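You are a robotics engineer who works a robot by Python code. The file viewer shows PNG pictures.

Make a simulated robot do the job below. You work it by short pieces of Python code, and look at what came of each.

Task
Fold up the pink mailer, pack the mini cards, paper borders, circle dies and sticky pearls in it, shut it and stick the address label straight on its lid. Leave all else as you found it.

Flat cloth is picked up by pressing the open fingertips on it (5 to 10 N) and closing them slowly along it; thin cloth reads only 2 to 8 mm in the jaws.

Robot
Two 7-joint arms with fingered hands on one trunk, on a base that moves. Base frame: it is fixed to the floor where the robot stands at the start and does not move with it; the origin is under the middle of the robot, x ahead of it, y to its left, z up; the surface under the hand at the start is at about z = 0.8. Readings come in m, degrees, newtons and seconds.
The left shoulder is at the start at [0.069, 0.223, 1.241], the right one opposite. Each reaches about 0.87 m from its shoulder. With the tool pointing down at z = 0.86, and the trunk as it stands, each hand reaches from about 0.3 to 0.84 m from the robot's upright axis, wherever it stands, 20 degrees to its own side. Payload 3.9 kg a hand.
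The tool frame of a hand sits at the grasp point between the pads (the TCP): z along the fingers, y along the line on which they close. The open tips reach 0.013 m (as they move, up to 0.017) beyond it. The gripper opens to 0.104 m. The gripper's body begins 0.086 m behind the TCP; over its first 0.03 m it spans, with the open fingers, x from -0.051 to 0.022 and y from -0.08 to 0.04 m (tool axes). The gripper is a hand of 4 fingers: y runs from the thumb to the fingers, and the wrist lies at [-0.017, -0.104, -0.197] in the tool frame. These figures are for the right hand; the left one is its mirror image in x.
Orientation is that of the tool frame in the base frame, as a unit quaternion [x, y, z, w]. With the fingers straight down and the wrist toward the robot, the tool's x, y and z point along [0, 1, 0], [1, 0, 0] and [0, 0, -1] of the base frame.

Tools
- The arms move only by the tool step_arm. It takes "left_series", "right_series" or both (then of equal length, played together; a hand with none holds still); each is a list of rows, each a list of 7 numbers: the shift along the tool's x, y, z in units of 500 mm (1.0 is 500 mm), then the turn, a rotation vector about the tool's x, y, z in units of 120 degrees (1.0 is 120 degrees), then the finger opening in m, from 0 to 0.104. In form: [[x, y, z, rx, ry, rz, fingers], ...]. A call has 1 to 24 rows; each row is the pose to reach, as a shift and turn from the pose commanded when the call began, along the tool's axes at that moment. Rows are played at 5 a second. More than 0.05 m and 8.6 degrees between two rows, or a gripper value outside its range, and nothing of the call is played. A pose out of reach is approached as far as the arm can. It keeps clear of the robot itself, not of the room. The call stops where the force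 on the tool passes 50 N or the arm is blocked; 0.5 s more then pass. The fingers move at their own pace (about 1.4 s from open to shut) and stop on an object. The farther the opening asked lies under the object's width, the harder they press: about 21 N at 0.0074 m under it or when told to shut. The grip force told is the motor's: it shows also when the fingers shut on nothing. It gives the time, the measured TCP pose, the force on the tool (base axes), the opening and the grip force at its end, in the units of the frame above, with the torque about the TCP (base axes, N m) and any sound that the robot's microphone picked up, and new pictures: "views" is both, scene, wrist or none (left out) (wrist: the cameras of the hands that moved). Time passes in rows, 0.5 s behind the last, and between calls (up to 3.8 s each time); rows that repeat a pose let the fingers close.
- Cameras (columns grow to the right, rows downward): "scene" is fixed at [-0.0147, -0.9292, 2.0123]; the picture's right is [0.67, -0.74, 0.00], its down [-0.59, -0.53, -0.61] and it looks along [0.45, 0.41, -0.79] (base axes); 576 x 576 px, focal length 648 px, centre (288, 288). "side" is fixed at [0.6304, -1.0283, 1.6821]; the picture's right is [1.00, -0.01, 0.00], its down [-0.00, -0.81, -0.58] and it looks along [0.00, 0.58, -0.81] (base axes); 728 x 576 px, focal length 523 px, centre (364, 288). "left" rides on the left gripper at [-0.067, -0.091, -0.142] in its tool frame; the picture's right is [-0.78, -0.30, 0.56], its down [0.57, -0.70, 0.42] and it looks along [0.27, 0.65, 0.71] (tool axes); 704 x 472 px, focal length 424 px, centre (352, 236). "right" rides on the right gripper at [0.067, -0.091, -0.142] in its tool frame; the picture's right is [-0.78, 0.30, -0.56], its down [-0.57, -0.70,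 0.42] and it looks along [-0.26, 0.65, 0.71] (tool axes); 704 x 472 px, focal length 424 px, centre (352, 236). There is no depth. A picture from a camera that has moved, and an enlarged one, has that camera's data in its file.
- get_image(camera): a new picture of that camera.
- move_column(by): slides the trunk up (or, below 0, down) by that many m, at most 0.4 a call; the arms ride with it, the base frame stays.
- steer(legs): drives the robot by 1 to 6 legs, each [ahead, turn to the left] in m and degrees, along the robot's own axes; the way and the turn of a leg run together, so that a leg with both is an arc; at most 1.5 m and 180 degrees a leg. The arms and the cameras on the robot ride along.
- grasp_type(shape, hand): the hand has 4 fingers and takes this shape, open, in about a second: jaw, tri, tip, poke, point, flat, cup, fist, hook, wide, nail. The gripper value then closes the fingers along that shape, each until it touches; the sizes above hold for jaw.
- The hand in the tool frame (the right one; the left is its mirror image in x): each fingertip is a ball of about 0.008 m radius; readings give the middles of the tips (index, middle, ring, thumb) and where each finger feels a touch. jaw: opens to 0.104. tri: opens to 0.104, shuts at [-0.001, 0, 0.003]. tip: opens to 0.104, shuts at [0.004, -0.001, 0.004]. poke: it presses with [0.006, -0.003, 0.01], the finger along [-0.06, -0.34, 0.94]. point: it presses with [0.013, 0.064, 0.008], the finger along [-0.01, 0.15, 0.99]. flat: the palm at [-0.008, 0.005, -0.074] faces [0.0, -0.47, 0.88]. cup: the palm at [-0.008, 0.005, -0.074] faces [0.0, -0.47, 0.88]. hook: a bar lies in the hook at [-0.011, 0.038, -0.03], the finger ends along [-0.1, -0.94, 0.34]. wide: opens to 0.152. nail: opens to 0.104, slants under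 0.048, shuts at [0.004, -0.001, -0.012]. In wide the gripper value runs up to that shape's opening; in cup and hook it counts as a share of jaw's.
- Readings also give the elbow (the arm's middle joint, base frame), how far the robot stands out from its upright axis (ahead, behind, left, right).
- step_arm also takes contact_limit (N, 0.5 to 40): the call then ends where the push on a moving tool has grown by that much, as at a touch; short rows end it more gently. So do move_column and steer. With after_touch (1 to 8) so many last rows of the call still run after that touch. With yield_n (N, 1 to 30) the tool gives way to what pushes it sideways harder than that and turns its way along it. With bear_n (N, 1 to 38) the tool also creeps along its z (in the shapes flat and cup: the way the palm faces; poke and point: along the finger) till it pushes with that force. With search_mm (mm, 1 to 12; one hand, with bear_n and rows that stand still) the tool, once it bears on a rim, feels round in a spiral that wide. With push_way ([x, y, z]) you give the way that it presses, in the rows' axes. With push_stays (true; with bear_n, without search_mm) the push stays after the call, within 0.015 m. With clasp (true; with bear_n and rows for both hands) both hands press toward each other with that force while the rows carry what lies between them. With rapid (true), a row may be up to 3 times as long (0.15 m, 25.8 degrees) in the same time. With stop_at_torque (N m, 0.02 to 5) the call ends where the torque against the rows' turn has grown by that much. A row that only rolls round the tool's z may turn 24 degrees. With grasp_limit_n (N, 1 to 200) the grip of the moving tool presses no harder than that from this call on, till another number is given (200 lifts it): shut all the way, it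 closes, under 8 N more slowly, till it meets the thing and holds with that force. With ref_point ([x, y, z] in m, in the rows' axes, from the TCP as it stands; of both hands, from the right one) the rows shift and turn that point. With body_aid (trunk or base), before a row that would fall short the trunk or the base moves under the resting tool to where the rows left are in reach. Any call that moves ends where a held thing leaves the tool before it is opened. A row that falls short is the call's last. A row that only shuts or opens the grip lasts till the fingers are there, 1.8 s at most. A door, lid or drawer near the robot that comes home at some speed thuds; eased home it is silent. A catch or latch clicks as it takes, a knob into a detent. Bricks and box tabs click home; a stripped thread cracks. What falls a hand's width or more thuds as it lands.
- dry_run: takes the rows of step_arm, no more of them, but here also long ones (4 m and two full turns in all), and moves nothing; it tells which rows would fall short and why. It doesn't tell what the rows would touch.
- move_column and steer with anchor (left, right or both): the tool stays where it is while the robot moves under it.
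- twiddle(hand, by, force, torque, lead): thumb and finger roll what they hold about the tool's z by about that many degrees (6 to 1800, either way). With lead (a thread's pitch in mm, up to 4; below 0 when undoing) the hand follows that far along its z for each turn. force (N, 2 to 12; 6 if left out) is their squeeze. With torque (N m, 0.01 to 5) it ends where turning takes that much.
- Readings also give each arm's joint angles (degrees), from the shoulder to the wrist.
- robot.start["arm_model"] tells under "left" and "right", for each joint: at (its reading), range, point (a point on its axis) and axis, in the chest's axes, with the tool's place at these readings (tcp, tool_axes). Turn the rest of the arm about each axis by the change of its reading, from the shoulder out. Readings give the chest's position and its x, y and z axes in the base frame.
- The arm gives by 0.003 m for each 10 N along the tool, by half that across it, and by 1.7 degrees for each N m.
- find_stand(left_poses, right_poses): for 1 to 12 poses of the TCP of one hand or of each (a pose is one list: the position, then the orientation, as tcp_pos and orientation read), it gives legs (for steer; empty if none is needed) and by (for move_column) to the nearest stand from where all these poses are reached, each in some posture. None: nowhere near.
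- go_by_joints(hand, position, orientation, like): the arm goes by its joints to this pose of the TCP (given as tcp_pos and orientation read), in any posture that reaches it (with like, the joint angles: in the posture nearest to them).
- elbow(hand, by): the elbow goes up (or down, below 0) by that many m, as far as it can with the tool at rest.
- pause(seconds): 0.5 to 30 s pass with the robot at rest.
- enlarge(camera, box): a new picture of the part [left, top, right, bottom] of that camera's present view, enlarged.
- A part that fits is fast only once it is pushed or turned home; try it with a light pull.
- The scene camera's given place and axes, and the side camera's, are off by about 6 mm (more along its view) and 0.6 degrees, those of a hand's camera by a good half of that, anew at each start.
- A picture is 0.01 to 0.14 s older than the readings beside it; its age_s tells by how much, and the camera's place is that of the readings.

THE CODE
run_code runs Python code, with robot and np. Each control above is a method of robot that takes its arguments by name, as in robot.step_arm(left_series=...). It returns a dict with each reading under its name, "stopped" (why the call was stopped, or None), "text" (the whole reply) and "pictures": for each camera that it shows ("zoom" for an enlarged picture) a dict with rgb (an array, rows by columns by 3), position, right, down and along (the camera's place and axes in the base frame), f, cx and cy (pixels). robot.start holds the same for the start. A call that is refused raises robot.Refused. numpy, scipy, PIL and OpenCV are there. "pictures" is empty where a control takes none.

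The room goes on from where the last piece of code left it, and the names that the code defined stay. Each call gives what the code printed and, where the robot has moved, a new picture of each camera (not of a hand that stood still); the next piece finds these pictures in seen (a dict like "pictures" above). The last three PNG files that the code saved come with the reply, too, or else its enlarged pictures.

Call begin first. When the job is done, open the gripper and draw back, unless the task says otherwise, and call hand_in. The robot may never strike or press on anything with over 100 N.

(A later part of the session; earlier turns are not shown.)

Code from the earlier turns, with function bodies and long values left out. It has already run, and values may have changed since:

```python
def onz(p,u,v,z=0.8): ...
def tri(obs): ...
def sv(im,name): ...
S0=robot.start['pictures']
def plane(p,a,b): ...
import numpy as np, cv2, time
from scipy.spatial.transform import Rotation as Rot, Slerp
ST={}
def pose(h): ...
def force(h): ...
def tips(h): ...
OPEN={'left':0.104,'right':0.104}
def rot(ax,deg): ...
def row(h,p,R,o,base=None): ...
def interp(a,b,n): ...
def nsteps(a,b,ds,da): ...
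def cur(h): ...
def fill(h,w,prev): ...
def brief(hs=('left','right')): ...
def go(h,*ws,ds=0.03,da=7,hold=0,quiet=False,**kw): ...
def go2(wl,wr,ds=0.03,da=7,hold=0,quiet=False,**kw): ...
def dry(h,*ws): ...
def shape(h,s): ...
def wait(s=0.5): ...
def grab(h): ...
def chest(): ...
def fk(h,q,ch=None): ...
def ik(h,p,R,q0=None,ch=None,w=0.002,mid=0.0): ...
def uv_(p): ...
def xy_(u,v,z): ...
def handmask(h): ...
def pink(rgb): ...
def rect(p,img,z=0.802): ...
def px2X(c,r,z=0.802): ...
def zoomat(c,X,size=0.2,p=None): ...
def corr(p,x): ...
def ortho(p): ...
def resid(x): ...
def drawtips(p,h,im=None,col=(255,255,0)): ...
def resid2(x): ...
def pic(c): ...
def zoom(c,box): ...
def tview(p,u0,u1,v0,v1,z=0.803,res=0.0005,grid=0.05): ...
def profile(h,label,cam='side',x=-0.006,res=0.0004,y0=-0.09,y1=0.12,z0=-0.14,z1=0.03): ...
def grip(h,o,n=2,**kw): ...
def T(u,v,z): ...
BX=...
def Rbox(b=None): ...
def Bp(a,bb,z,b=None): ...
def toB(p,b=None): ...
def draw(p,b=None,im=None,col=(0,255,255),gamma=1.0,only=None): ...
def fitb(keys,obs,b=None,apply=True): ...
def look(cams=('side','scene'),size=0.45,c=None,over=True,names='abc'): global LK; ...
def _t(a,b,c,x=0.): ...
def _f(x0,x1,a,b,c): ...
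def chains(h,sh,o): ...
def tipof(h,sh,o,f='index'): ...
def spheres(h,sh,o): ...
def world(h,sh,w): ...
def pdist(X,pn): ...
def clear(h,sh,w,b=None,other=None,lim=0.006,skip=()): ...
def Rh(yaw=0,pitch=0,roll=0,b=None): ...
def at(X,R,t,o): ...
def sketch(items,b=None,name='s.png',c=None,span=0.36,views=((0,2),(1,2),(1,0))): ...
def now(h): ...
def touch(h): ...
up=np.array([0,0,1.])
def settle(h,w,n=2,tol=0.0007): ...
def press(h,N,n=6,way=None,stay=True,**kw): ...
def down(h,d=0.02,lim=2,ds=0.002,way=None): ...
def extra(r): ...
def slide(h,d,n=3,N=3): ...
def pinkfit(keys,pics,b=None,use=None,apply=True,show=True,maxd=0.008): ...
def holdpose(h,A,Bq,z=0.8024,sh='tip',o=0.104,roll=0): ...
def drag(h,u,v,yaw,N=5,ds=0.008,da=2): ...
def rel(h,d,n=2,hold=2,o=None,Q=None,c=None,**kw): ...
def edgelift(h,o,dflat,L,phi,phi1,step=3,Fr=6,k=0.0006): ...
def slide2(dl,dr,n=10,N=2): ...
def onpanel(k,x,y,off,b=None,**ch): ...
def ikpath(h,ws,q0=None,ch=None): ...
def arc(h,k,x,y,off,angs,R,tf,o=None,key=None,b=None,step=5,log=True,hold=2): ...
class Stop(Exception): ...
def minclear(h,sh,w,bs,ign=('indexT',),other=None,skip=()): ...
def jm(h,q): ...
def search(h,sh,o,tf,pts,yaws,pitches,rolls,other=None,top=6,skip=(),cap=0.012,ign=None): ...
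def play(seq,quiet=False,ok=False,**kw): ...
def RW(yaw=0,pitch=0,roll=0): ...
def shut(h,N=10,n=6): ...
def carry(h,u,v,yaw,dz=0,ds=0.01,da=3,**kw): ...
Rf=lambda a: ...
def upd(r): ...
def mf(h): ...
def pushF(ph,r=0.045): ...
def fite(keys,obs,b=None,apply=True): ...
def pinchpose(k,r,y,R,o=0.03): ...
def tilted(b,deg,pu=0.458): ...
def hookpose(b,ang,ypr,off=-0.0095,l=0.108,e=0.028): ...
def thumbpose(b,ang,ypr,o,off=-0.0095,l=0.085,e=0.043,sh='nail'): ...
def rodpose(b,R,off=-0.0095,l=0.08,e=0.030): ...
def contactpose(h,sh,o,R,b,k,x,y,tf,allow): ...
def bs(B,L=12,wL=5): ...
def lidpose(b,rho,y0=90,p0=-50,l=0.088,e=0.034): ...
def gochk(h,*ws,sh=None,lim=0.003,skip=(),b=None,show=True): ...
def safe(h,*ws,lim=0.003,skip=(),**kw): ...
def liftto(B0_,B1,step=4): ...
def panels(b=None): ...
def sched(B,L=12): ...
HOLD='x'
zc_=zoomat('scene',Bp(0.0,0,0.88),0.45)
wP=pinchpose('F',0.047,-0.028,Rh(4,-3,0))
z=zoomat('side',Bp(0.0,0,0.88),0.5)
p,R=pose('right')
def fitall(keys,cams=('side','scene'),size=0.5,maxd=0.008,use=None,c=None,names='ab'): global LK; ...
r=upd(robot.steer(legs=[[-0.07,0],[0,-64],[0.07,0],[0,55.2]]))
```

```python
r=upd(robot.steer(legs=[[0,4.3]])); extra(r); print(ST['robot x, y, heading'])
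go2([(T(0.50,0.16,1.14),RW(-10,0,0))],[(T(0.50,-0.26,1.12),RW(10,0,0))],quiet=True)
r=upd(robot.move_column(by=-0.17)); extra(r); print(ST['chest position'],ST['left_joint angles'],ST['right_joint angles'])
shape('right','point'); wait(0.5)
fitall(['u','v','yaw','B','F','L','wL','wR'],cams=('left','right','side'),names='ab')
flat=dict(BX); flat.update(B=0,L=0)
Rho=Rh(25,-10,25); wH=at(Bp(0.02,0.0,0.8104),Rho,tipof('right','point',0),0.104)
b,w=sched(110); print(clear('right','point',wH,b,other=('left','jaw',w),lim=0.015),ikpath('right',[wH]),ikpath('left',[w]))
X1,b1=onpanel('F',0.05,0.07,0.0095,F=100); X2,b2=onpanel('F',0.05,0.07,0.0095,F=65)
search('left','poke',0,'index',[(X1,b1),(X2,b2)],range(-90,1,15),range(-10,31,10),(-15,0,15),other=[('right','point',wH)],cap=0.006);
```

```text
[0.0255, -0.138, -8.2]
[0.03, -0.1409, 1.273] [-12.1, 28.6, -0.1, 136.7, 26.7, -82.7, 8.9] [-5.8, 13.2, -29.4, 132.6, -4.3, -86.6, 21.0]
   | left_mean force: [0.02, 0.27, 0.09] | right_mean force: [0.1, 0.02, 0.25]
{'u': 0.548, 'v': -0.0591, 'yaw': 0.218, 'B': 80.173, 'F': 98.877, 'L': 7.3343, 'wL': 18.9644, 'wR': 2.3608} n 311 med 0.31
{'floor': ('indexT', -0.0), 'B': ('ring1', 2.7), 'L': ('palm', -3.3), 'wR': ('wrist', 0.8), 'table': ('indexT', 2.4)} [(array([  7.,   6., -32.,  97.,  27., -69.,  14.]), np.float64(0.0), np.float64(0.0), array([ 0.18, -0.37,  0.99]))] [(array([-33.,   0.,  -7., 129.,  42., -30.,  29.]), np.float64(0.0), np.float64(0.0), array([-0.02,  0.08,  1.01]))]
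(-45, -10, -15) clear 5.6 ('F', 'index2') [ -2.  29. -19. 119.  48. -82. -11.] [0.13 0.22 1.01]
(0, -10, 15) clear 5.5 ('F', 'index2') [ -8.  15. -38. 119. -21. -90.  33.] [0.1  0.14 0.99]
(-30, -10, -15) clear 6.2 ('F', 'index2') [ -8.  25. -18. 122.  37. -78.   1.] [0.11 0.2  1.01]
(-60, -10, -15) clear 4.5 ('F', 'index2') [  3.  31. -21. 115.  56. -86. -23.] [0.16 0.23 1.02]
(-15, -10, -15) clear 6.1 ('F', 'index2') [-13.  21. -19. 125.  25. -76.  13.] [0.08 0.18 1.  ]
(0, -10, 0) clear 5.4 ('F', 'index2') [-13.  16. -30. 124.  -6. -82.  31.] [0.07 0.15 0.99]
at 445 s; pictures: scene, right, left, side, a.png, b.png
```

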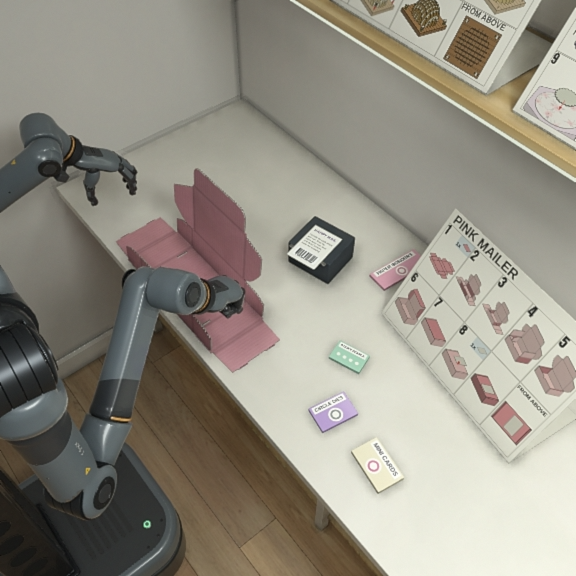

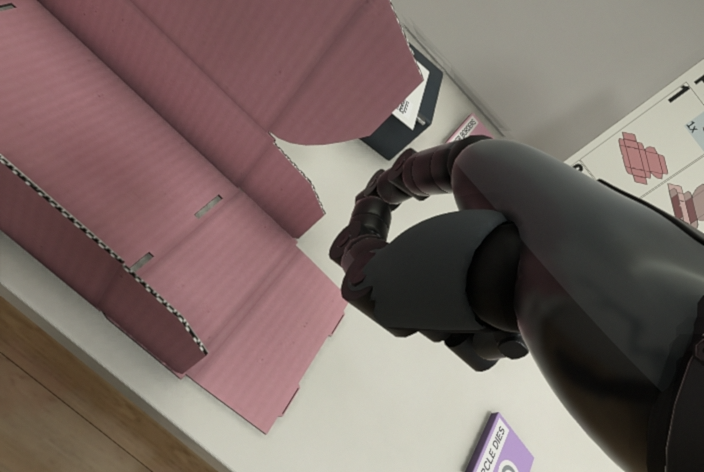

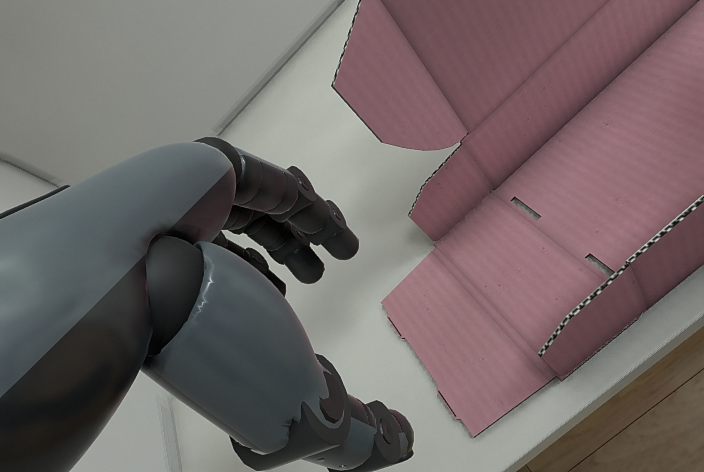

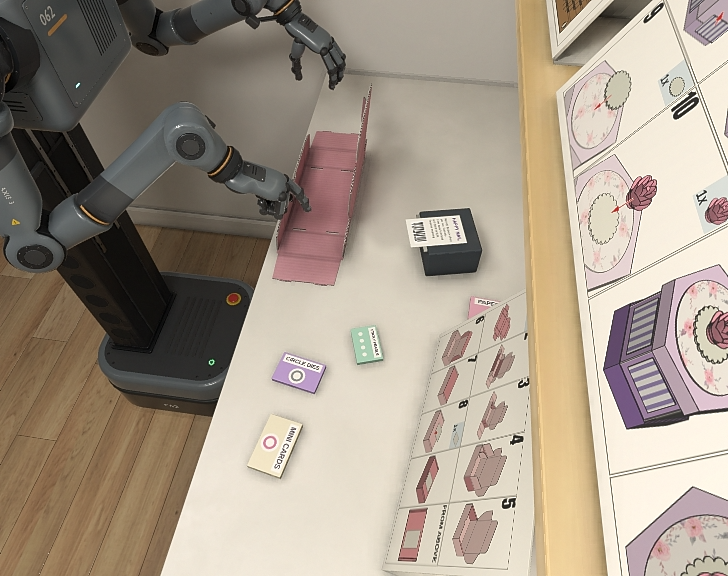

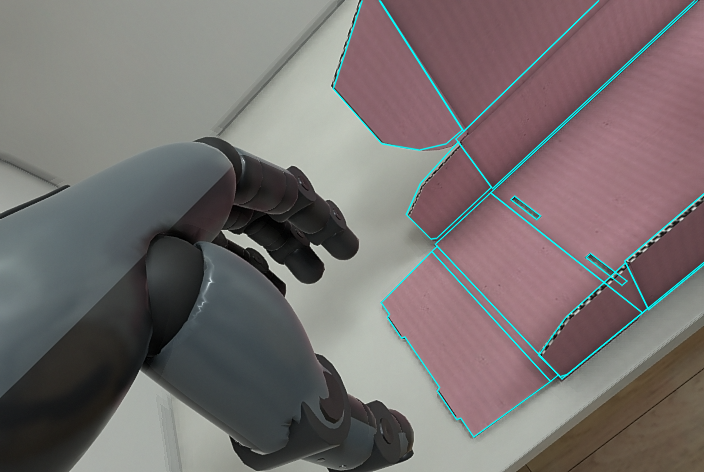

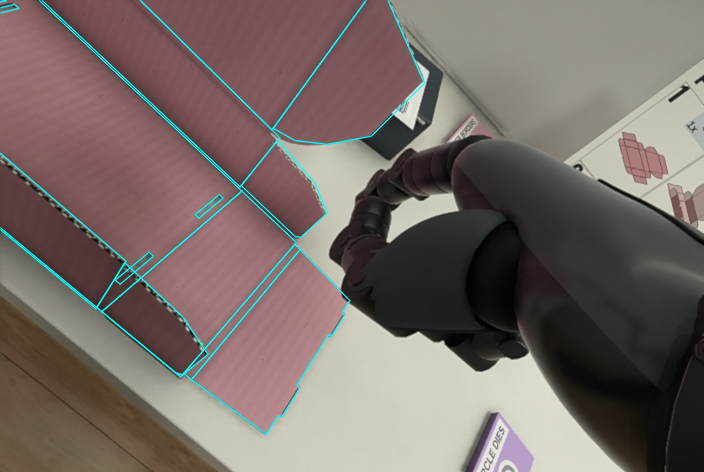

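```python
def holdfloor(h,a,b_,ypr,N=12,sh='point'):
    global HOLD
    R=Rh(*ypr); t=np.array(ST[h+'_fingertips'][0]); w=at(Bp(a,b_,0.8104),R,t,OPEN[h])
    safe(h,(w[0]+up*0.085-Rbox()[:,0]*0.005,R),(w[0]+up*0.008,R),hold=1,lim=0.002); settle(h,(w[0]+up*0.008,R))
    down(h,0.014,2); press(h,N,n=6,stay=False); HOLD=h; print('holder tip',toB(tips(h)[0]))
def unhold(h,dz=0.085):
    global HOLD
    p,R=pose(h); go(h,(p+up*0.012,R),quiet=True); HOLD='x'; safe(h,(p+up*dz-Rbox()[:,0]*0.005,R),lim=0.0)
holdfloor('right',0.02,0.01,(15,-10,20),14)
shape('left','poke'); wait(0.5)
Rl=Rh(-35,-10,-15); tl=tipof('left','poke',0)
X,_=onpanel('F',0.05,0.07,0.0095,F=106); w=at(X,Rl,tl,0.104)
safe('left',(w[0]+up*0.06,Rl),w,hold=1)
arc('left','F',0.05,0.07,0.0095,[106,92,82,72],Rl,'index'); wait(3); print(mf('left'))
arc('left','F',0.05,0.07,0.0095,[72,104],Rl,'index')
BX['F']=92; fitall(['u','v','yaw','F'],cams=('left','right','side'),use=['F','eFL','eFR','iL','iR'])
```

```text
path clearance right 8.2 ('floor', 'indexT')
   | right_touch: [[0.0092, 0.0694, 0.0064], -, -, -] | stopped in row 6 (right hand): the force on the tool changed by as much as was asked; the commanded pose now lies on the row's line, as far along as the tool got
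right p [ 0.496  -0.1553  0.8166] F [0.8, -0.6, 0.4] T [0.0, -0.02, -0.03] op 0.0001 gf 0.2 elb [0.1344, -0.4237, 0.9928]
   | left_mean force: [0.08, 0.0, 0.02] | right_mean force: [-3.0, -1.69, 10.81] | right_touch: [[0.0085, 0.0702, 0.0058], -, -, -]
right p [ 0.497  -0.1561  0.8138] F [-4.6, -2.2, 13.9] T [0.25, -0.81, -0.09] op 0.0001 gf 0.0 elb [0.1333, -0.4239, 0.99]
holder tip [0.0221 0.0086 0.8102]
   | left_mean force: [-0.53, 0.19, 0.2] | right_mean force: [-4.95, -2.66, 12.72]
path clearance left 4.3 ('F', 'indexT')
F 92: Fn 0.49 Fr -0.14 M -0.026  tip r 0.0500 off 0.0098 other [-2.73 -2.22 12.79] [0]
F 82: Fn 1.21 Fr -0.40 M -0.066  tip r 0.0517 off 0.0093 other [-1.86 -1.46 12.55] [0]
F 72: Fn 1.71 Fr -0.04 M -0.086  tip r 0.0503 off 0.0082 other [-2.45 -1.9  12.63] [0]
   | left_mean force: [1.26, -0.41, 0.66] | left_touch: [[-0.0095, -0.003, 0.0079], -, -, -] | right_mean force: [-1.7, -1.19, 12.42]
[ 1.31 -0.23  0.66]
F 104: Fn -0.35 Fr -0.27 M 0.015  tip r 0.0507 off 0.0092 other [-1.09 -1.18 11.94] []
{'u': 0.5494, 'v': -0.0579, 'yaw': 0.1976, 'F': 82.9703} n 37 med 0.13
at 466 s; pictures: scene, right, left, side, a.png, b.png
```

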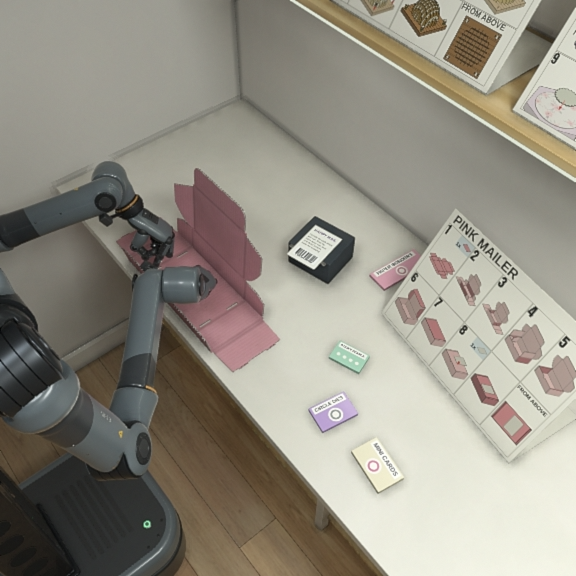

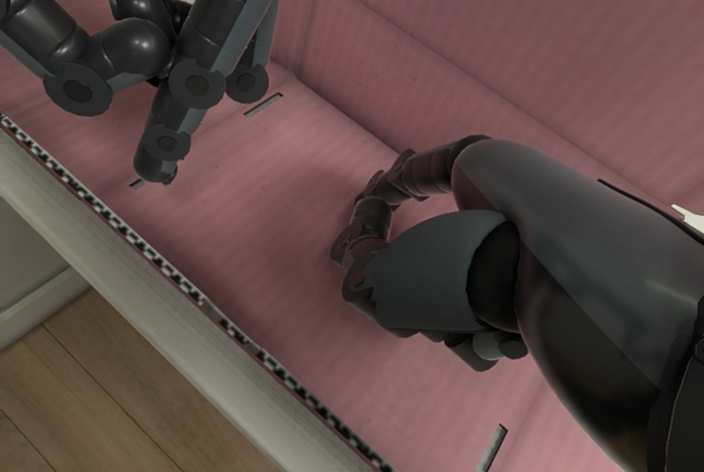

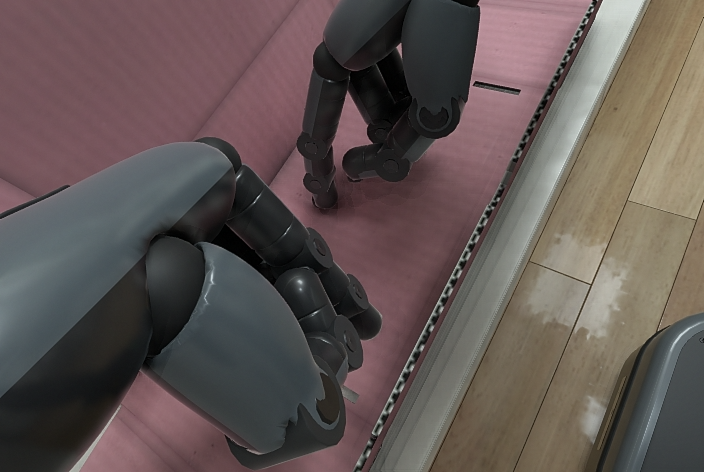

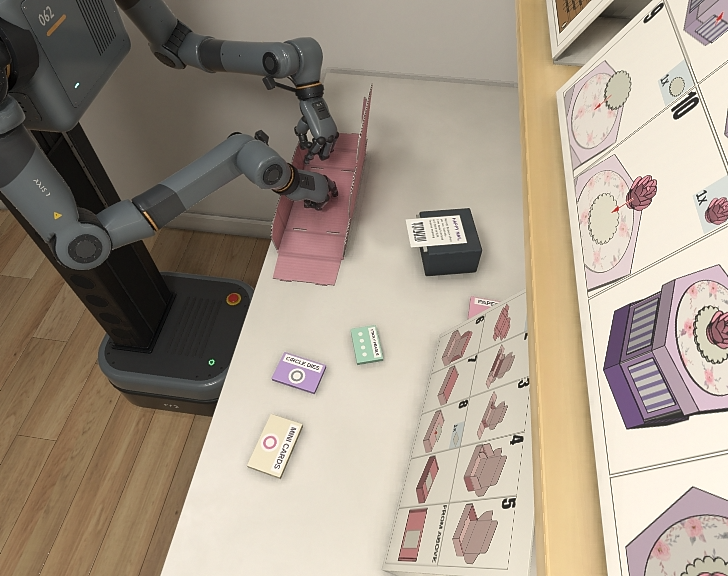

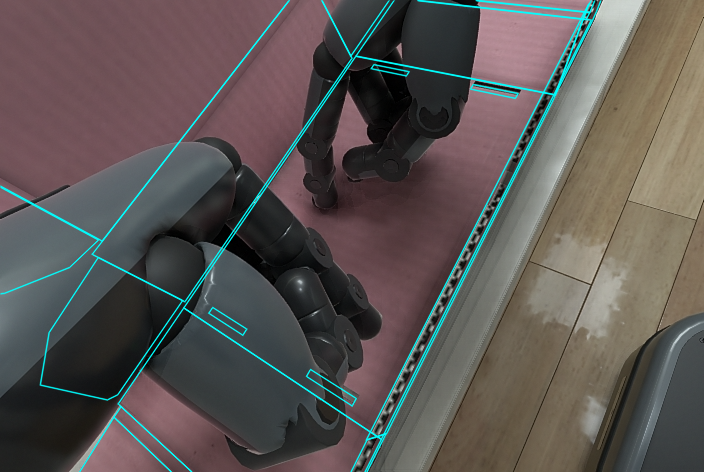

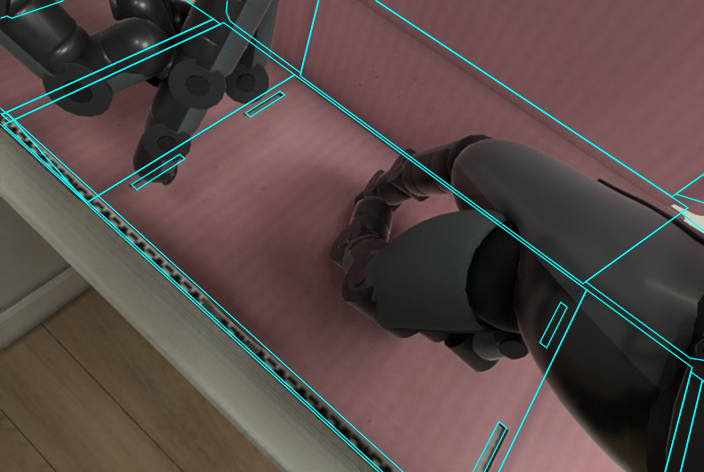

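```python
p,R=pose('left'); safe('left',(p+up*0.035,R),lim=0)
X1,b1=onpanel('F',0.052,0.07,-0.0095,F=76); X2,b2=onpanel('F',0.052,0.07,-0.0095,F=100)
o=search('left','poke',0,'index',[(X1,b1),(X2,b2)],range(-60,1,15),range(20,51,10),(-15,0,15),other=[now('right')],cap=0.006,top=3)
Rl=Rh(*o[0][1]); w=at(X1,Rl,tl,0.104)
safe('left',(w[0]+up*0.05-Rbox()[:,0]*0.005,Rl),w,hold=1)
arc('left','F',0.052,0.07,-0.0095,[76,90,99],Rl,'index'); wait(1)
arc('left','F',0.052,0.07,-0.0095,[99,76],Rl,'index')
BX['F']=88; fitall(['u','v','yaw','F'],cams=('left','right','side','scene'),use=['F','eFL','eFR','iL','iR'])
```

```text
path clearance left 18.8 ('F', 'indexT')
(-30, 50, 15) clear 5.1 ('F', 'index2') [-30.  36. -31. 116.  24.  16. -25.] [-0.01  0.24  1.06]
(-15, 50, 15) clear 5.1 ('F', 'index2') [-39.  14. -26. 118.  22.  11. -39.] [-0.06  0.13  1.04]
(-45, 50, 15) clear 4.7 ('F', 'index2') [ -29.   -0.    7.  116.   92.  -59. -105.] [-0.    0.08  1.01]
path clearance left 6.3 ('F', 'indexT')
F 90: Fn -0.59 Fr -0.11 M 0.032  tip r 0.0530 off -0.0101 other [-0.81 -1.11 12.25] [0]
F 99: Fn -0.81 Fr -0.37 M 0.046  tip r 0.0510 off -0.0125 other [-0.8  -1.23 12.47] [0]
   | left_mean force: [-0.79, -0.06, 0.18] | left_touch: [[-0.0023, 0.0021, 0.0115], -, -, -] | right_mean force: [-1.01, -1.08, 12.25]
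F 76: Fn 0.21 Fr 0.37 M -0.015  tip r 0.0495 off -0.0116 other [ 0.21 -1.   12.22] []
{'u': 0.5494, 'v': -0.0587, 'yaw': 0.2468, 'F': 92.5948} n 181 med 0.38
at 475 s; pictures: scene, left, side, a.png, b.png
```

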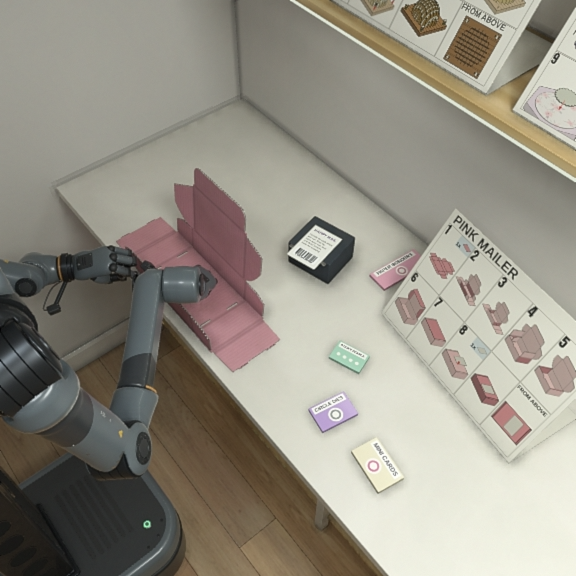

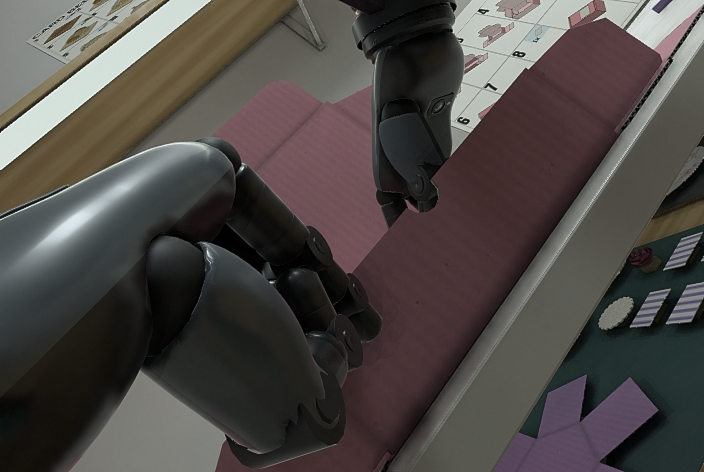

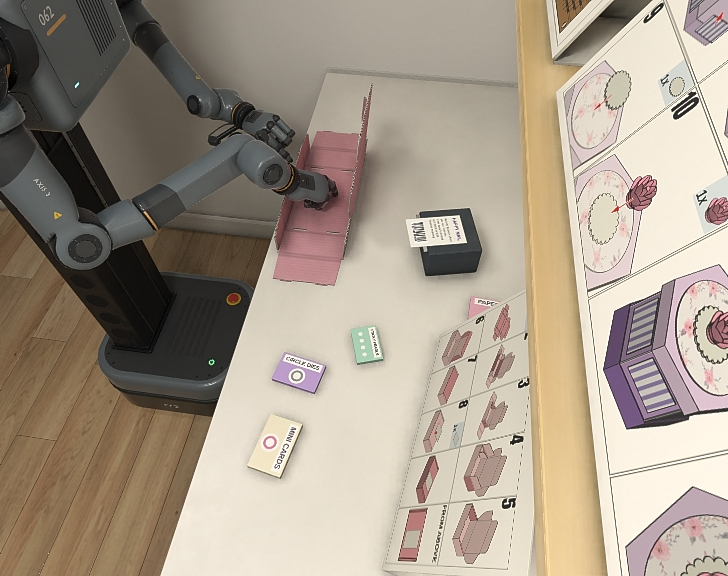

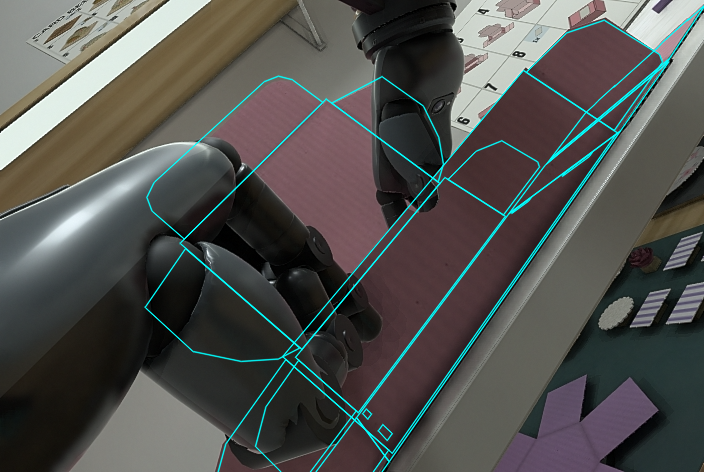

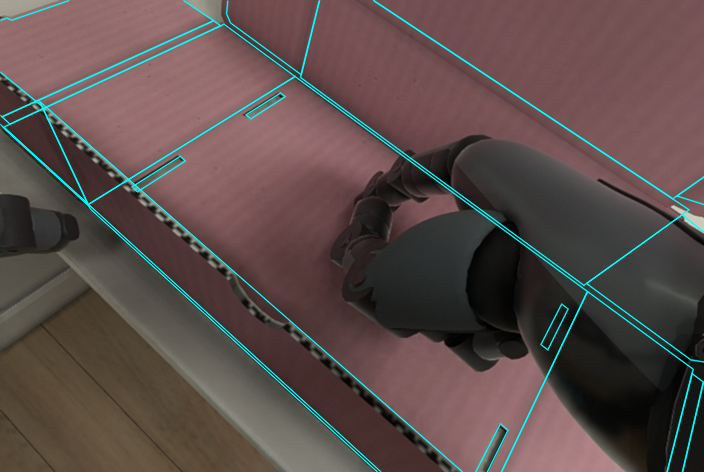

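```python
BX.update(F=90.5,B=82,L=4.5)
def earpts(k,angs,e=0.05,hh=0.02):
    return [onpanel(k,e,hh,-0.0095,**{k:a}) for a in angs]
for sh in ('point',):
    print(sh,'FL'); search('left',sh,0,'index',earpts('eFL',(-8,45,90,112)),range(-90,-14,15),range(0,46,15),(-30,-15,0,15,30),other=[now('right')],cap=0.005,top=4)
    print(sh,'BL'); search('left',sh,0,'index',earpts('eBL',(-8,45,90,112)),range(-135,-59,15),range(0,46,15),(-30,-15,0,15,30),other=[now('right')],cap=0.005,top=4)
print('poke BL'); search('left','poke',0,'index',earpts('eBL',(-8,45,90,112)),range(-120,-29,15),range(15,61,15),(-30,-15,0,15,30),other=[now('right')],cap=0.005,top=4);
```

```text
point FL
(-90, 30, 30) clear 4.9 ('eFL', 'index2') [ 30.  61. -79.  68.  -1.  57.   9.] [0.25 0.31 1.14]
(-75, 30, 15) clear 4.2 ('eFL', 'index2') [ 27.  67. -79.  80.   8.  44.  20.] [0.23 0.33 1.16]
(-90, 30, 15) clear 2.5 ('eFL', 'index2') [ 36.  58. -85.  61.  -3.  62.  26.] [0.27 0.3  1.14]
(-90, 15, 15) clear 2.2 ('eFL', 'index2') [  9.  51. -24.  92. 103. -60. -96.] [0.19 0.3  1.09]
point BL
(-75, 15, -30) clear 3.6 ('eBL', 'index2') [ 30.  36. -22.  55. 102. -86. -65.] [0.29 0.23 1.08]
(-60, 0, -30) clear 1.8 ('eBL', 'index2') [ 25.  45. -29.  75.  98. -76. -43.] [0.26 0.27 1.09]
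(-60, 15, -30) clear 0.2 ('eBL', 'index2') [ 16.  42. -19.  75. 104. -71. -52.] [0.22 0.27 1.07]
(-90, 15, -15) clear 1.2 ('eBL', 'index2') [ 35.  35. -26.  53.  99. -88. -83.] [0.31 0.22 1.09]
poke BL
(-30, 15, -15) clear 0.1 ('eBL', 'index2') [  0.  44. -27. 107.  54. -32.   0.] [0.15 0.28 1.06]
(-30, 15, -30) clear 0.1 ('wL', 'middle1') [  5.  49. -28. 100.  85. -32. -12.] [0.17 0.29 1.08]
(-45, 30, -30) clear -0.2 ('eBL', 'index2') [  3.  36. -13.  89. 104. -47. -47.] [0.16 0.25 1.04]
(-60, 45, -30) clear -1.8 ('eBL', 'index2') [ 31.  54. -82.  66.  24.  55.  59.] [0.26 0.29 1.12]
at 475 s; pictures: none, as the robot has not moved
```

```python
def ikfast(h,w,q0=None):
    q,e1,e2,pp=ik(h,w[0],w[1],q0=q0,mid=0.15); return q,(e1<0.002 and e2<1),uv_(pp[3])
QN={'left':np.array([5,30,-25,105,35,-70,0.]),'right':np.array([5,25,-35,105,15,-70,30.])}
def plan(h,sh,o,tf,pts,yaws,pitches,rolls,other=None,need=0.004,keep=28,ign=None,skip=(),wrot=0.04):
    t=tipof(h,sh,o,tf); ign=ign or (tf+'T',); L=[]
    G=[(y,p,r) for y in yaws for p in pitches for r in rolls]; RS_={a:Rh(*a) for a in G}
    for X,b in pts:
        c=[(minclear(h,sh,at(X,RS_[a],t,o),[b],ign,other,skip),a) for a in G]
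        def pri(a):
            wr=at(X,RS_[a],t,o)[0]+RS_[a]@np.array([0,-.104,-.197]); sh_=chest()[0]+chest()[1]@np.array([.07,.223 if h=='left' else -.223,0])
            return abs(np.linalg.norm(wr-sh_)-0.42)*8+abs(a[2])*0.01
        c.sort(key=lambda x:-min(x[0][0],need)*1000+pri(x[1])); nodes=[]
        for cl,a in c[:keep]:
            q,ok,el=ikfast(h,at(X,RS_[a],t,o),QN[h])
            if ok: nodes.append((max(0,need-cl[0])*1500+max(0,25-jm(h,q))*0.1+max(0,50-q[3])*0.05+max(0,el[1]-0.32)*100,a,cl,q))
        L.append(nodes)
    best=[(n[0],[n]) for n in L[0]]
    for nodes in L[1:]:
        best=[min(((c+n[0]+wrot*np.degrees(np.linalg.norm(Rot.from_matrix(RS_[n[1]].T@RS_[pth[-1][1]]).as_rotvec()))+0.01*np.abs(n[3]-pth[-1][3]).max(),pth+[n]) for c,pth in best),key=lambda x:x[0]) for n in nodes]
    c,pth=min(best,key=lambda x:x[0])
    for n in pth: print('   ',n[1],'clear %.1f'%(n[2][0]*1000),n[2][1:],np.round(n[3]))
    return [n[1] for n in pth]
def Rsched(angs,yprs):
    s=Slerp(angs,Rot.from_matrix([Rh(*a) for a in yprs])); return lambda a:s(np.clip(a,angs[0],angs[-1])).as_matrix()
EA=(-10,40,80,112); t0=time.time()
print('FL'); yFL=plan('left','poke',0,'index',earpts('eFL',EA),range(-75,1,15),range(15,61,15),(-15,0,15,30),other=[now('right')])
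print('BL'); yBL=plan('left','poke',0,'index',earpts('eBL',EA),range(-90,1,15),range(-15,61,15),(-45,-30,-15,0,15),other=[now('right')]); print(time.time()-t0)
```

```text
FL
    (-15, 45, -15) clear 4.2 ('eFL', 'index2') [-36.  35. -22. 112.  33.  18.   1.]
    (-15, 45, -15) clear 7.3 ('eFL', 'index2') [-29.  33. -22. 108.  35.  14.  -0.]
    (-15, 45, -15) clear 5.9 ('eFL', 'index2') [-26.  28. -22. 107.  36.  10.  -4.]
    (-30, 45, -15) clear 4.3 ('eFL', 'index2') [-22.   3.   6. 106.  89. -43. -72.]
BL
    (-30, 15, -45) clear 3.5 ('eBL', 'index2') [ 21.  21.   8.  60.  82. -70. -34.]
    (-15, 15, -45) clear 7.0 ('eBL', 'thumb2') [  0.  18.   6.  89.  75. -55. -17.]
    (-15, 15, -45) clear 9.7 ('eBL', 'index3') [ -5.  17.   3.  96.  72. -53. -13.]
    (-15, 15, -45) clear 8.3 ('eBL', 'index2') [ -6.  17.  -1.  99.  69. -49. -10.]
34.530295610427856
at 475 s; pictures: none, as the robot has not moved
```

```python
def foldear(h,k,Rs,a0,amax,hold=8,back=62,e=0.05,hh=0.02):
    arc(h,k,e,hh,-0.0095,[a for a in (a0,20,50,80) if a>=a0 and a<amax-8]+[amax],Rs,'index',step=6)
    if hold: wait(hold)
    arc(h,k,e,hh,-0.0095,[amax,back],Rs,'index',step=6,log=False)
RsF=lambda a: Rh(-20,45,-15)
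X,_=onpanel('eFL',0.05,0.02,-0.0095,eFL=-12); w=at(X,RsF(0),tl,0.104)
safe('left',(w[0]-Rbox()[:,0]*0.015+up*0.02,w[1]),w,hold=1)
foldear('left','eFL',RsF,-12,108)
BX['eFL']=88; fitall(['u','v','yaw'],cams=('side','scene'),use=['iL','iR','sR'],names=''); fitall([],cams=('right','side','scene'),size=0.3,c=Bp(0,0.1,0.84),names='abc')
```

```text
path clearance left 9.1 ('eFL', 'middle1')
eFL 20: Fn -0.54 Fr -0.09 M 0.028  tip r 0.0496 off -0.0128 other [-0.62 -0.98 12.23] [0]
eFL 50: Fn -0.80 Fr -0.23 M 0.044  tip r 0.0515 off -0.0107 other [-0.22 -1.02 12.23] [0]
eFL 80: Fn -1.21 Fr -0.16 M 0.057  tip r 0.0460 off -0.0085 other [ 0.32 -0.32 11.83] [0]
eFL 108: Fn -0.71 Fr -0.28 M 0.038  tip r 0.0499 off -0.0101 other [-0.4  -0.74 12.45] [0]
   | left_mean force: [0.09, 0.42, -0.08] | left_touch: [[-0.0137, 0.0013, 0.0057], -, -, -] | right_mean force: [-0.52, -0.79, 12.25]
{'u': 0.5493, 'v': -0.059, 'yaw': 0.2246} n 67 med 0.15
at 494 s; pictures: scene, right, left, side, a.png, b.png, c.png
```

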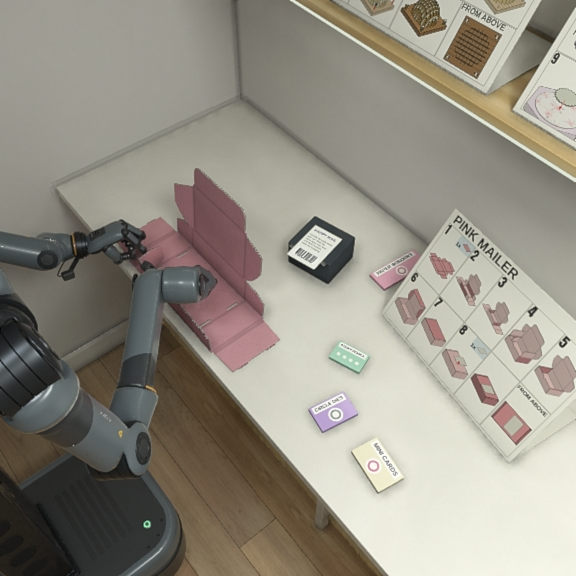

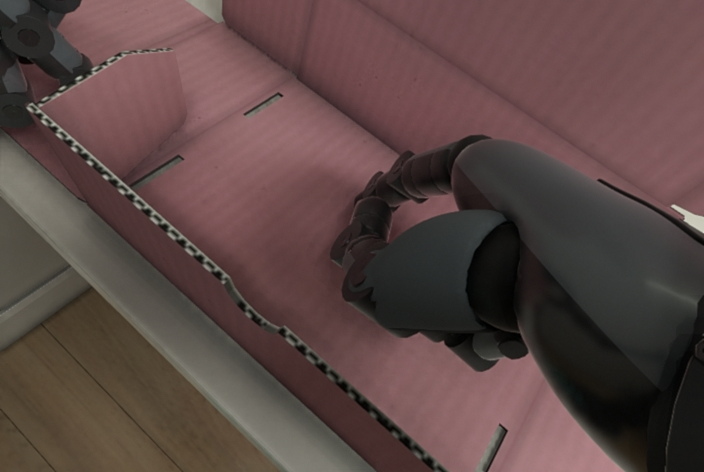

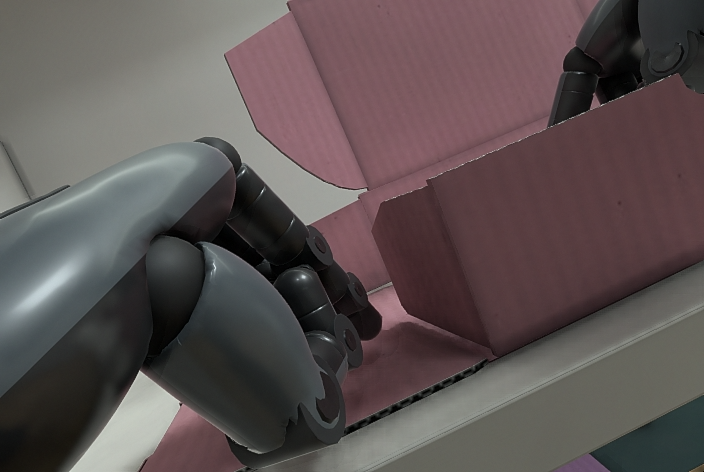

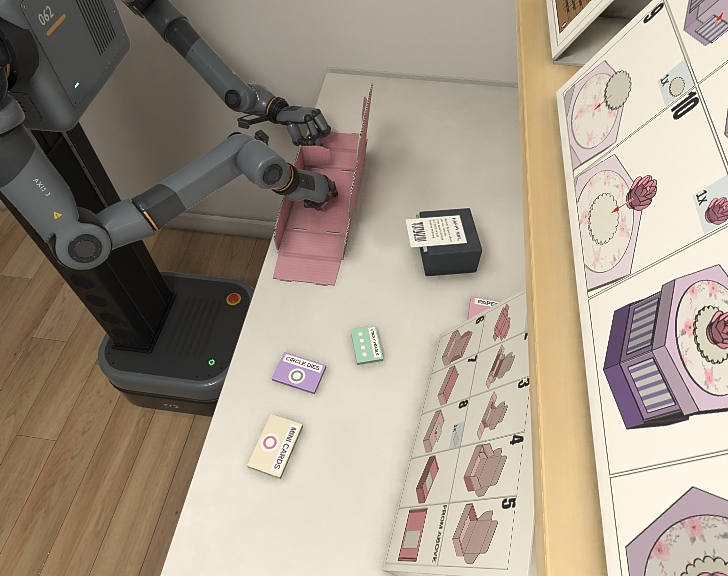

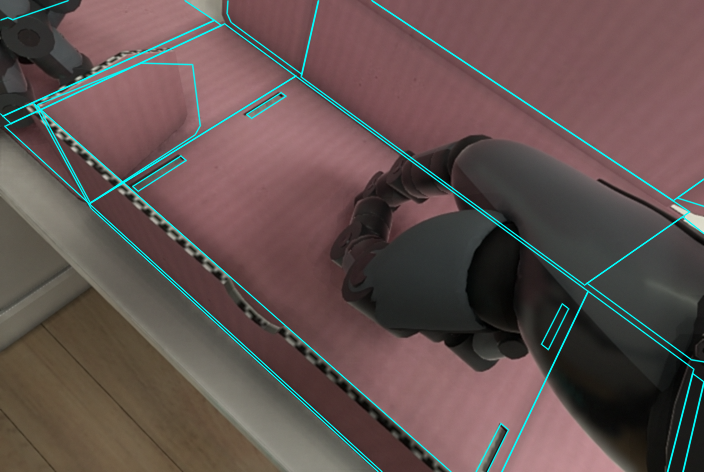

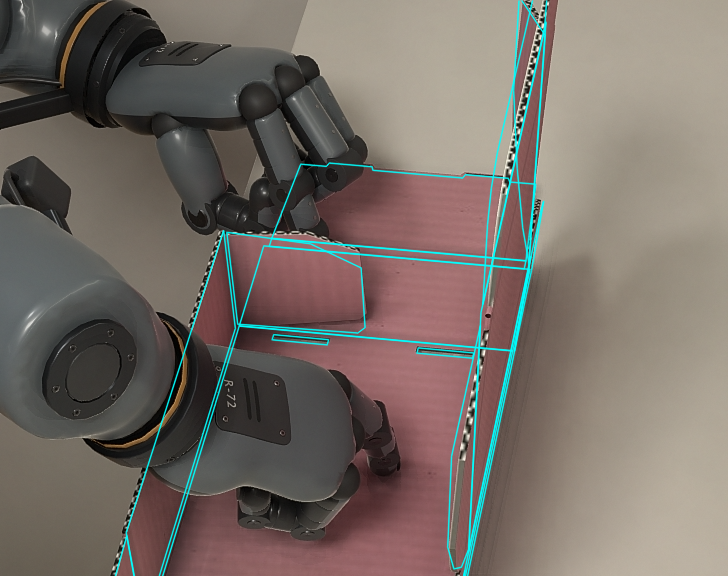

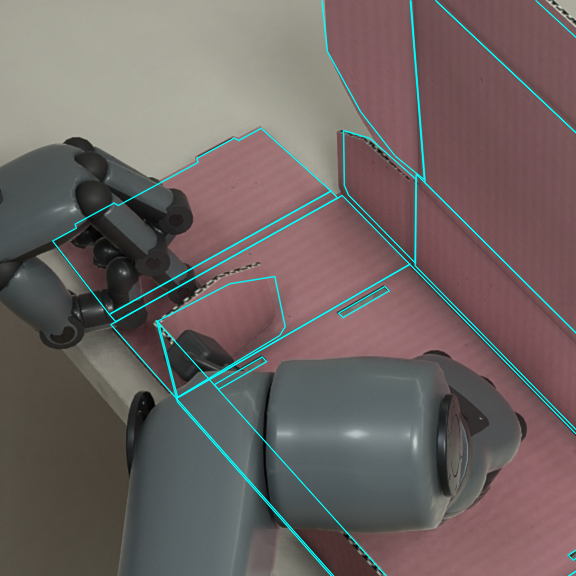

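```python
fite(['eFL','F'],[(LK['right'],'eFL',3,(175,51)),(LK['side'],'eFL',3,(359,251)),(LK['scene'],'eFL',3,(260,264)),(LK['right'],'F',(1,2),(380,410)),(LK['right'],'F',(1,2),(150,206))])
RsF=lambda a: Rh(-20-12*np.clip((a-80)/40,0,1),45,-15)
X,b=onpanel('eFL',0.05,0.02,-0.0095,eFL=123); print(clear('left','poke',at(X,RsF(123),tl,0),b,other=now('right')))
foldear('left','eFL',RsF,62,122,hold=10,back=70)
BX['eFL']=90; fitall([],cams=('right','side','scene'),size=0.3,c=Bp(0,0.1,0.84),names='abc')
```

```text
{'eFL': 78.7654, 'F': 89.8247} res mm [-1.2  0.7  1.1  0.8 -0.1  0.6  0.5  0.7]
{'F': ('thumb2', 0.9), 'eFL': ('thumb2', -1.0)}
eFL 80: Fn 0.02 Fr -0.00 M -0.001  tip r 0.0462 off -0.0102 other [-1.21 -1.06 12.17] []
eFL 122: Fn -0.60 Fr -0.08 M 0.032  tip r 0.0516 off -0.0099 other [-0.35 -0.81 12.58] [0]
   | left_mean force: [0.15, 0.5, 0.01] | left_touch: [[-0.014, 0.0012, 0.0062], -, -, -] | right_mean force: [-0.45, -0.79, 12.31]
at 510 s; pictures: scene, left, side, a.png, b.png, c.png
```

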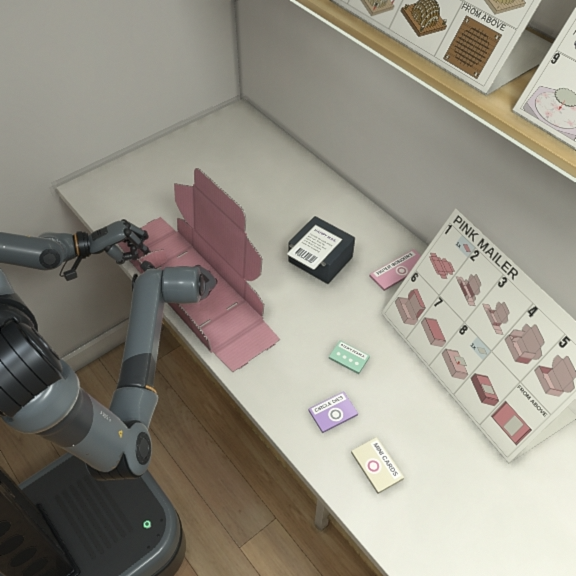

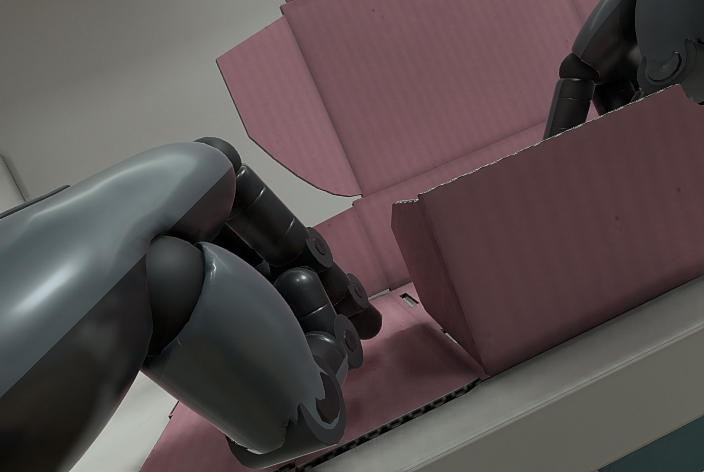

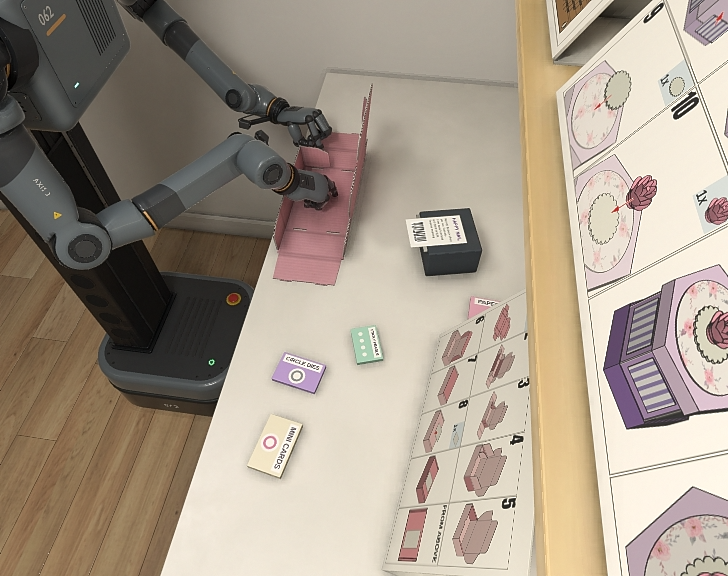

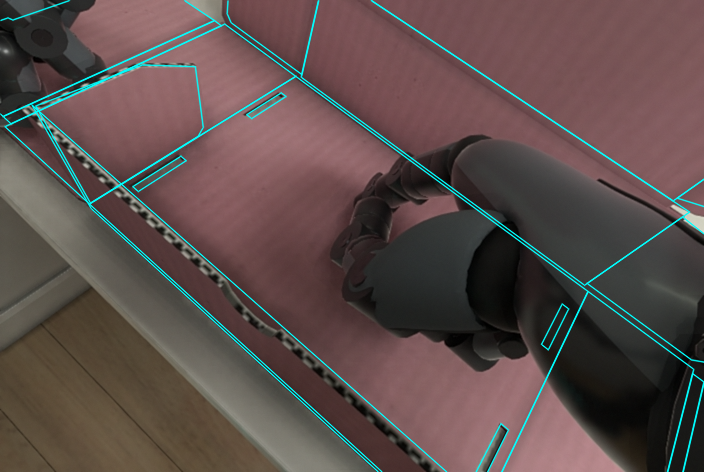

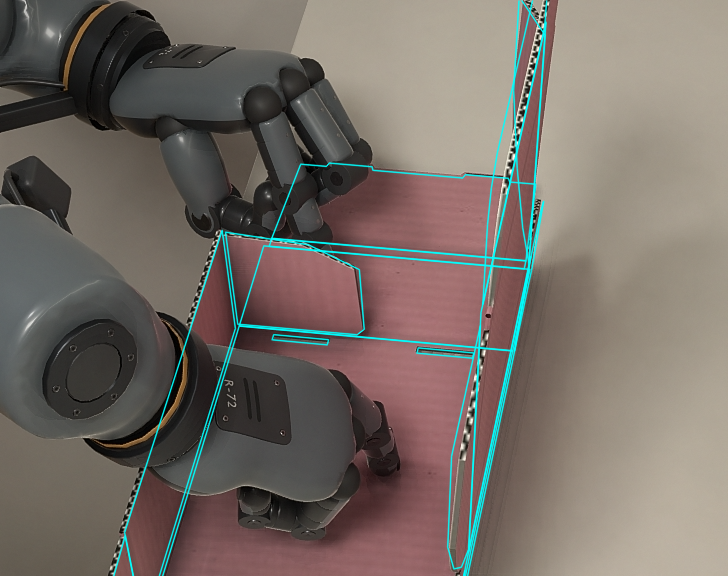

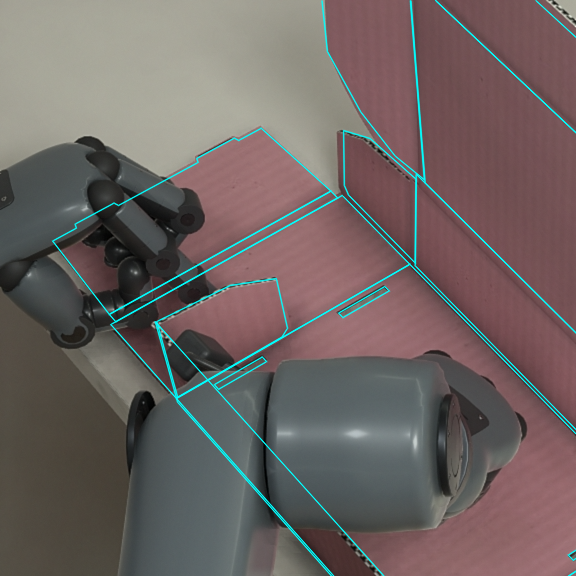

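```python
pinkfit(['B','L','wL'],[LK['side'],LK['scene'],pic('left')],use=['L','T','wL','wR','eBL','eBR'],maxd=0.006)
RsB=Rsched([-10,40,122],[(-30,15,-45),(-18,15,-45),(-18,18,-45)])
for a in (-12,20,60,100,122):
    X,b=onpanel('eBL',0.05,0.02,-0.0095,eBL=a); b['eBL']=max(a,0); print(a,clear('left','poke',at(X,RsB(a),tl,0),b,other=now('right')))
X,_=onpanel('eBL',0.05,0.02,-0.0095,eBL=-14); w=at(X,RsB(-10),tl,0.104); lb=Rbox()[:,1]; fw=Rbox()[:,0]
p,R=pose('left')
safe('left',(p+lb*0.05+up*0.03,R),(w[0]+lb*0.06+up*0.03-fw*0.03,w[1]),(w[0]+lb*0.05+up*0.005,w[1]),w,hold=1,lim=0.001); print(uv_(ST['left_elbow']),ST['left_joint angles'])
foldear('left','eBL',RsB,-14,122,hold=12,back=70)
BX['eBL']=90; fitall([],cams=('right','side','scene'),size=0.3,c=Bp(0,0.1,0.84),names='abc')
```

```text
{'B': 80.6319, 'L': 6.5265, 'wL': 19.1065} n 94 med 0.43
-12 {'eBL': ('thumb2', -2.8)}
20 {'eBL': ('indexT', 0.3)}
60 {'eBL': ('indexT', 0.3)}
100 {'eBL': ('indexT', 0.3)}
122 {'eFL': ('thumb2', -0.3), 'eBL': ('indexT', 0.3)}
path clearance left -3.2 ('eBL', 'thumb2')
Traceback (most recent call last):
  File "code83", line 8, in <module>
    safe('left',(p+lb*0.05+up*0.03,R),(w[0]+lb*0.06+up*0.03-fw*0.03,w[1]),(w[0]+lb*0.05+up*0.005,w[1]),w,hold=1,lim=0.001); print(uv_(ST['left_elbow']),ST['left_joint angles'])
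    ~~~~^^^^^^^^^^^^^^^^^^^^^^^^^^^^^^^^^^^^^^^^^^^^^^^^^^^^^^^^^^^^^^^^^^^^^^^^^^^^^^^^^^^^^^^^^^^^^^^^^^^^^^^^^^^^^^^^^^
  File "code62", line 13, in safe
    gochk(h,*ws,lim=lim,skip=skip); kw.setdefault('quiet',True); return go(h,*ws,**kw)
    ~~~~~^^^^^^^^^^^^^^^^^^^^^^^^^
  File "code62", line 11, in gochk
    if worst[0]<lim: raise Stop('path too close')
                     ^^^^^^^^^^^^^^^^^^^^^^^^^^^^
Stop: path too close
at 510 s; pictures: none, as the robot has not moved
```

```python
import inspect
print(BX); brief()
fitall([],cams=('side','scene','left'),size=0.6,names='abc')
```

```text
{'u': 0.5492884111798045, 'v': -0.05899514273909193, 'yaw': 0.2246298609346327, 'F': 89.82474077243653, 'B': 80.63190763870325, 'L': 6.526549132964156, 'T': -0.28398625509034847, 'eFL': 90, 'eFR': 0, 'eBL': 0.0, 'eBR': 0.0, 'wL': 19.10647109042226, 'wR': 2.3607913200682415, 'sL': 0.0, 'sR': 0.0, 'tL': 0.0, 'tR': 0.0, 'iL': 0.0, 'iR': 0.0, 'z': 0.8012, 'rx': 0.0, 'ry': 0.0}
left p [0.5245 0.0059 0.8244] F [0.5, 0.1, 0.2] T [0.0, 0.01, 0.0] op 0.0001 gf 0.1 elb [0.092, 0.2761, 1.0703]
right p [ 0.4985 -0.1547  0.8139] F [-1.5, 0.4, 12.2] T [0.31, -0.8, -0.03] op 0.0 gf 0.0 elb [0.1315, -0.4256, 0.9929]
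at 510 s; pictures: a.png, b.png, c.png
```

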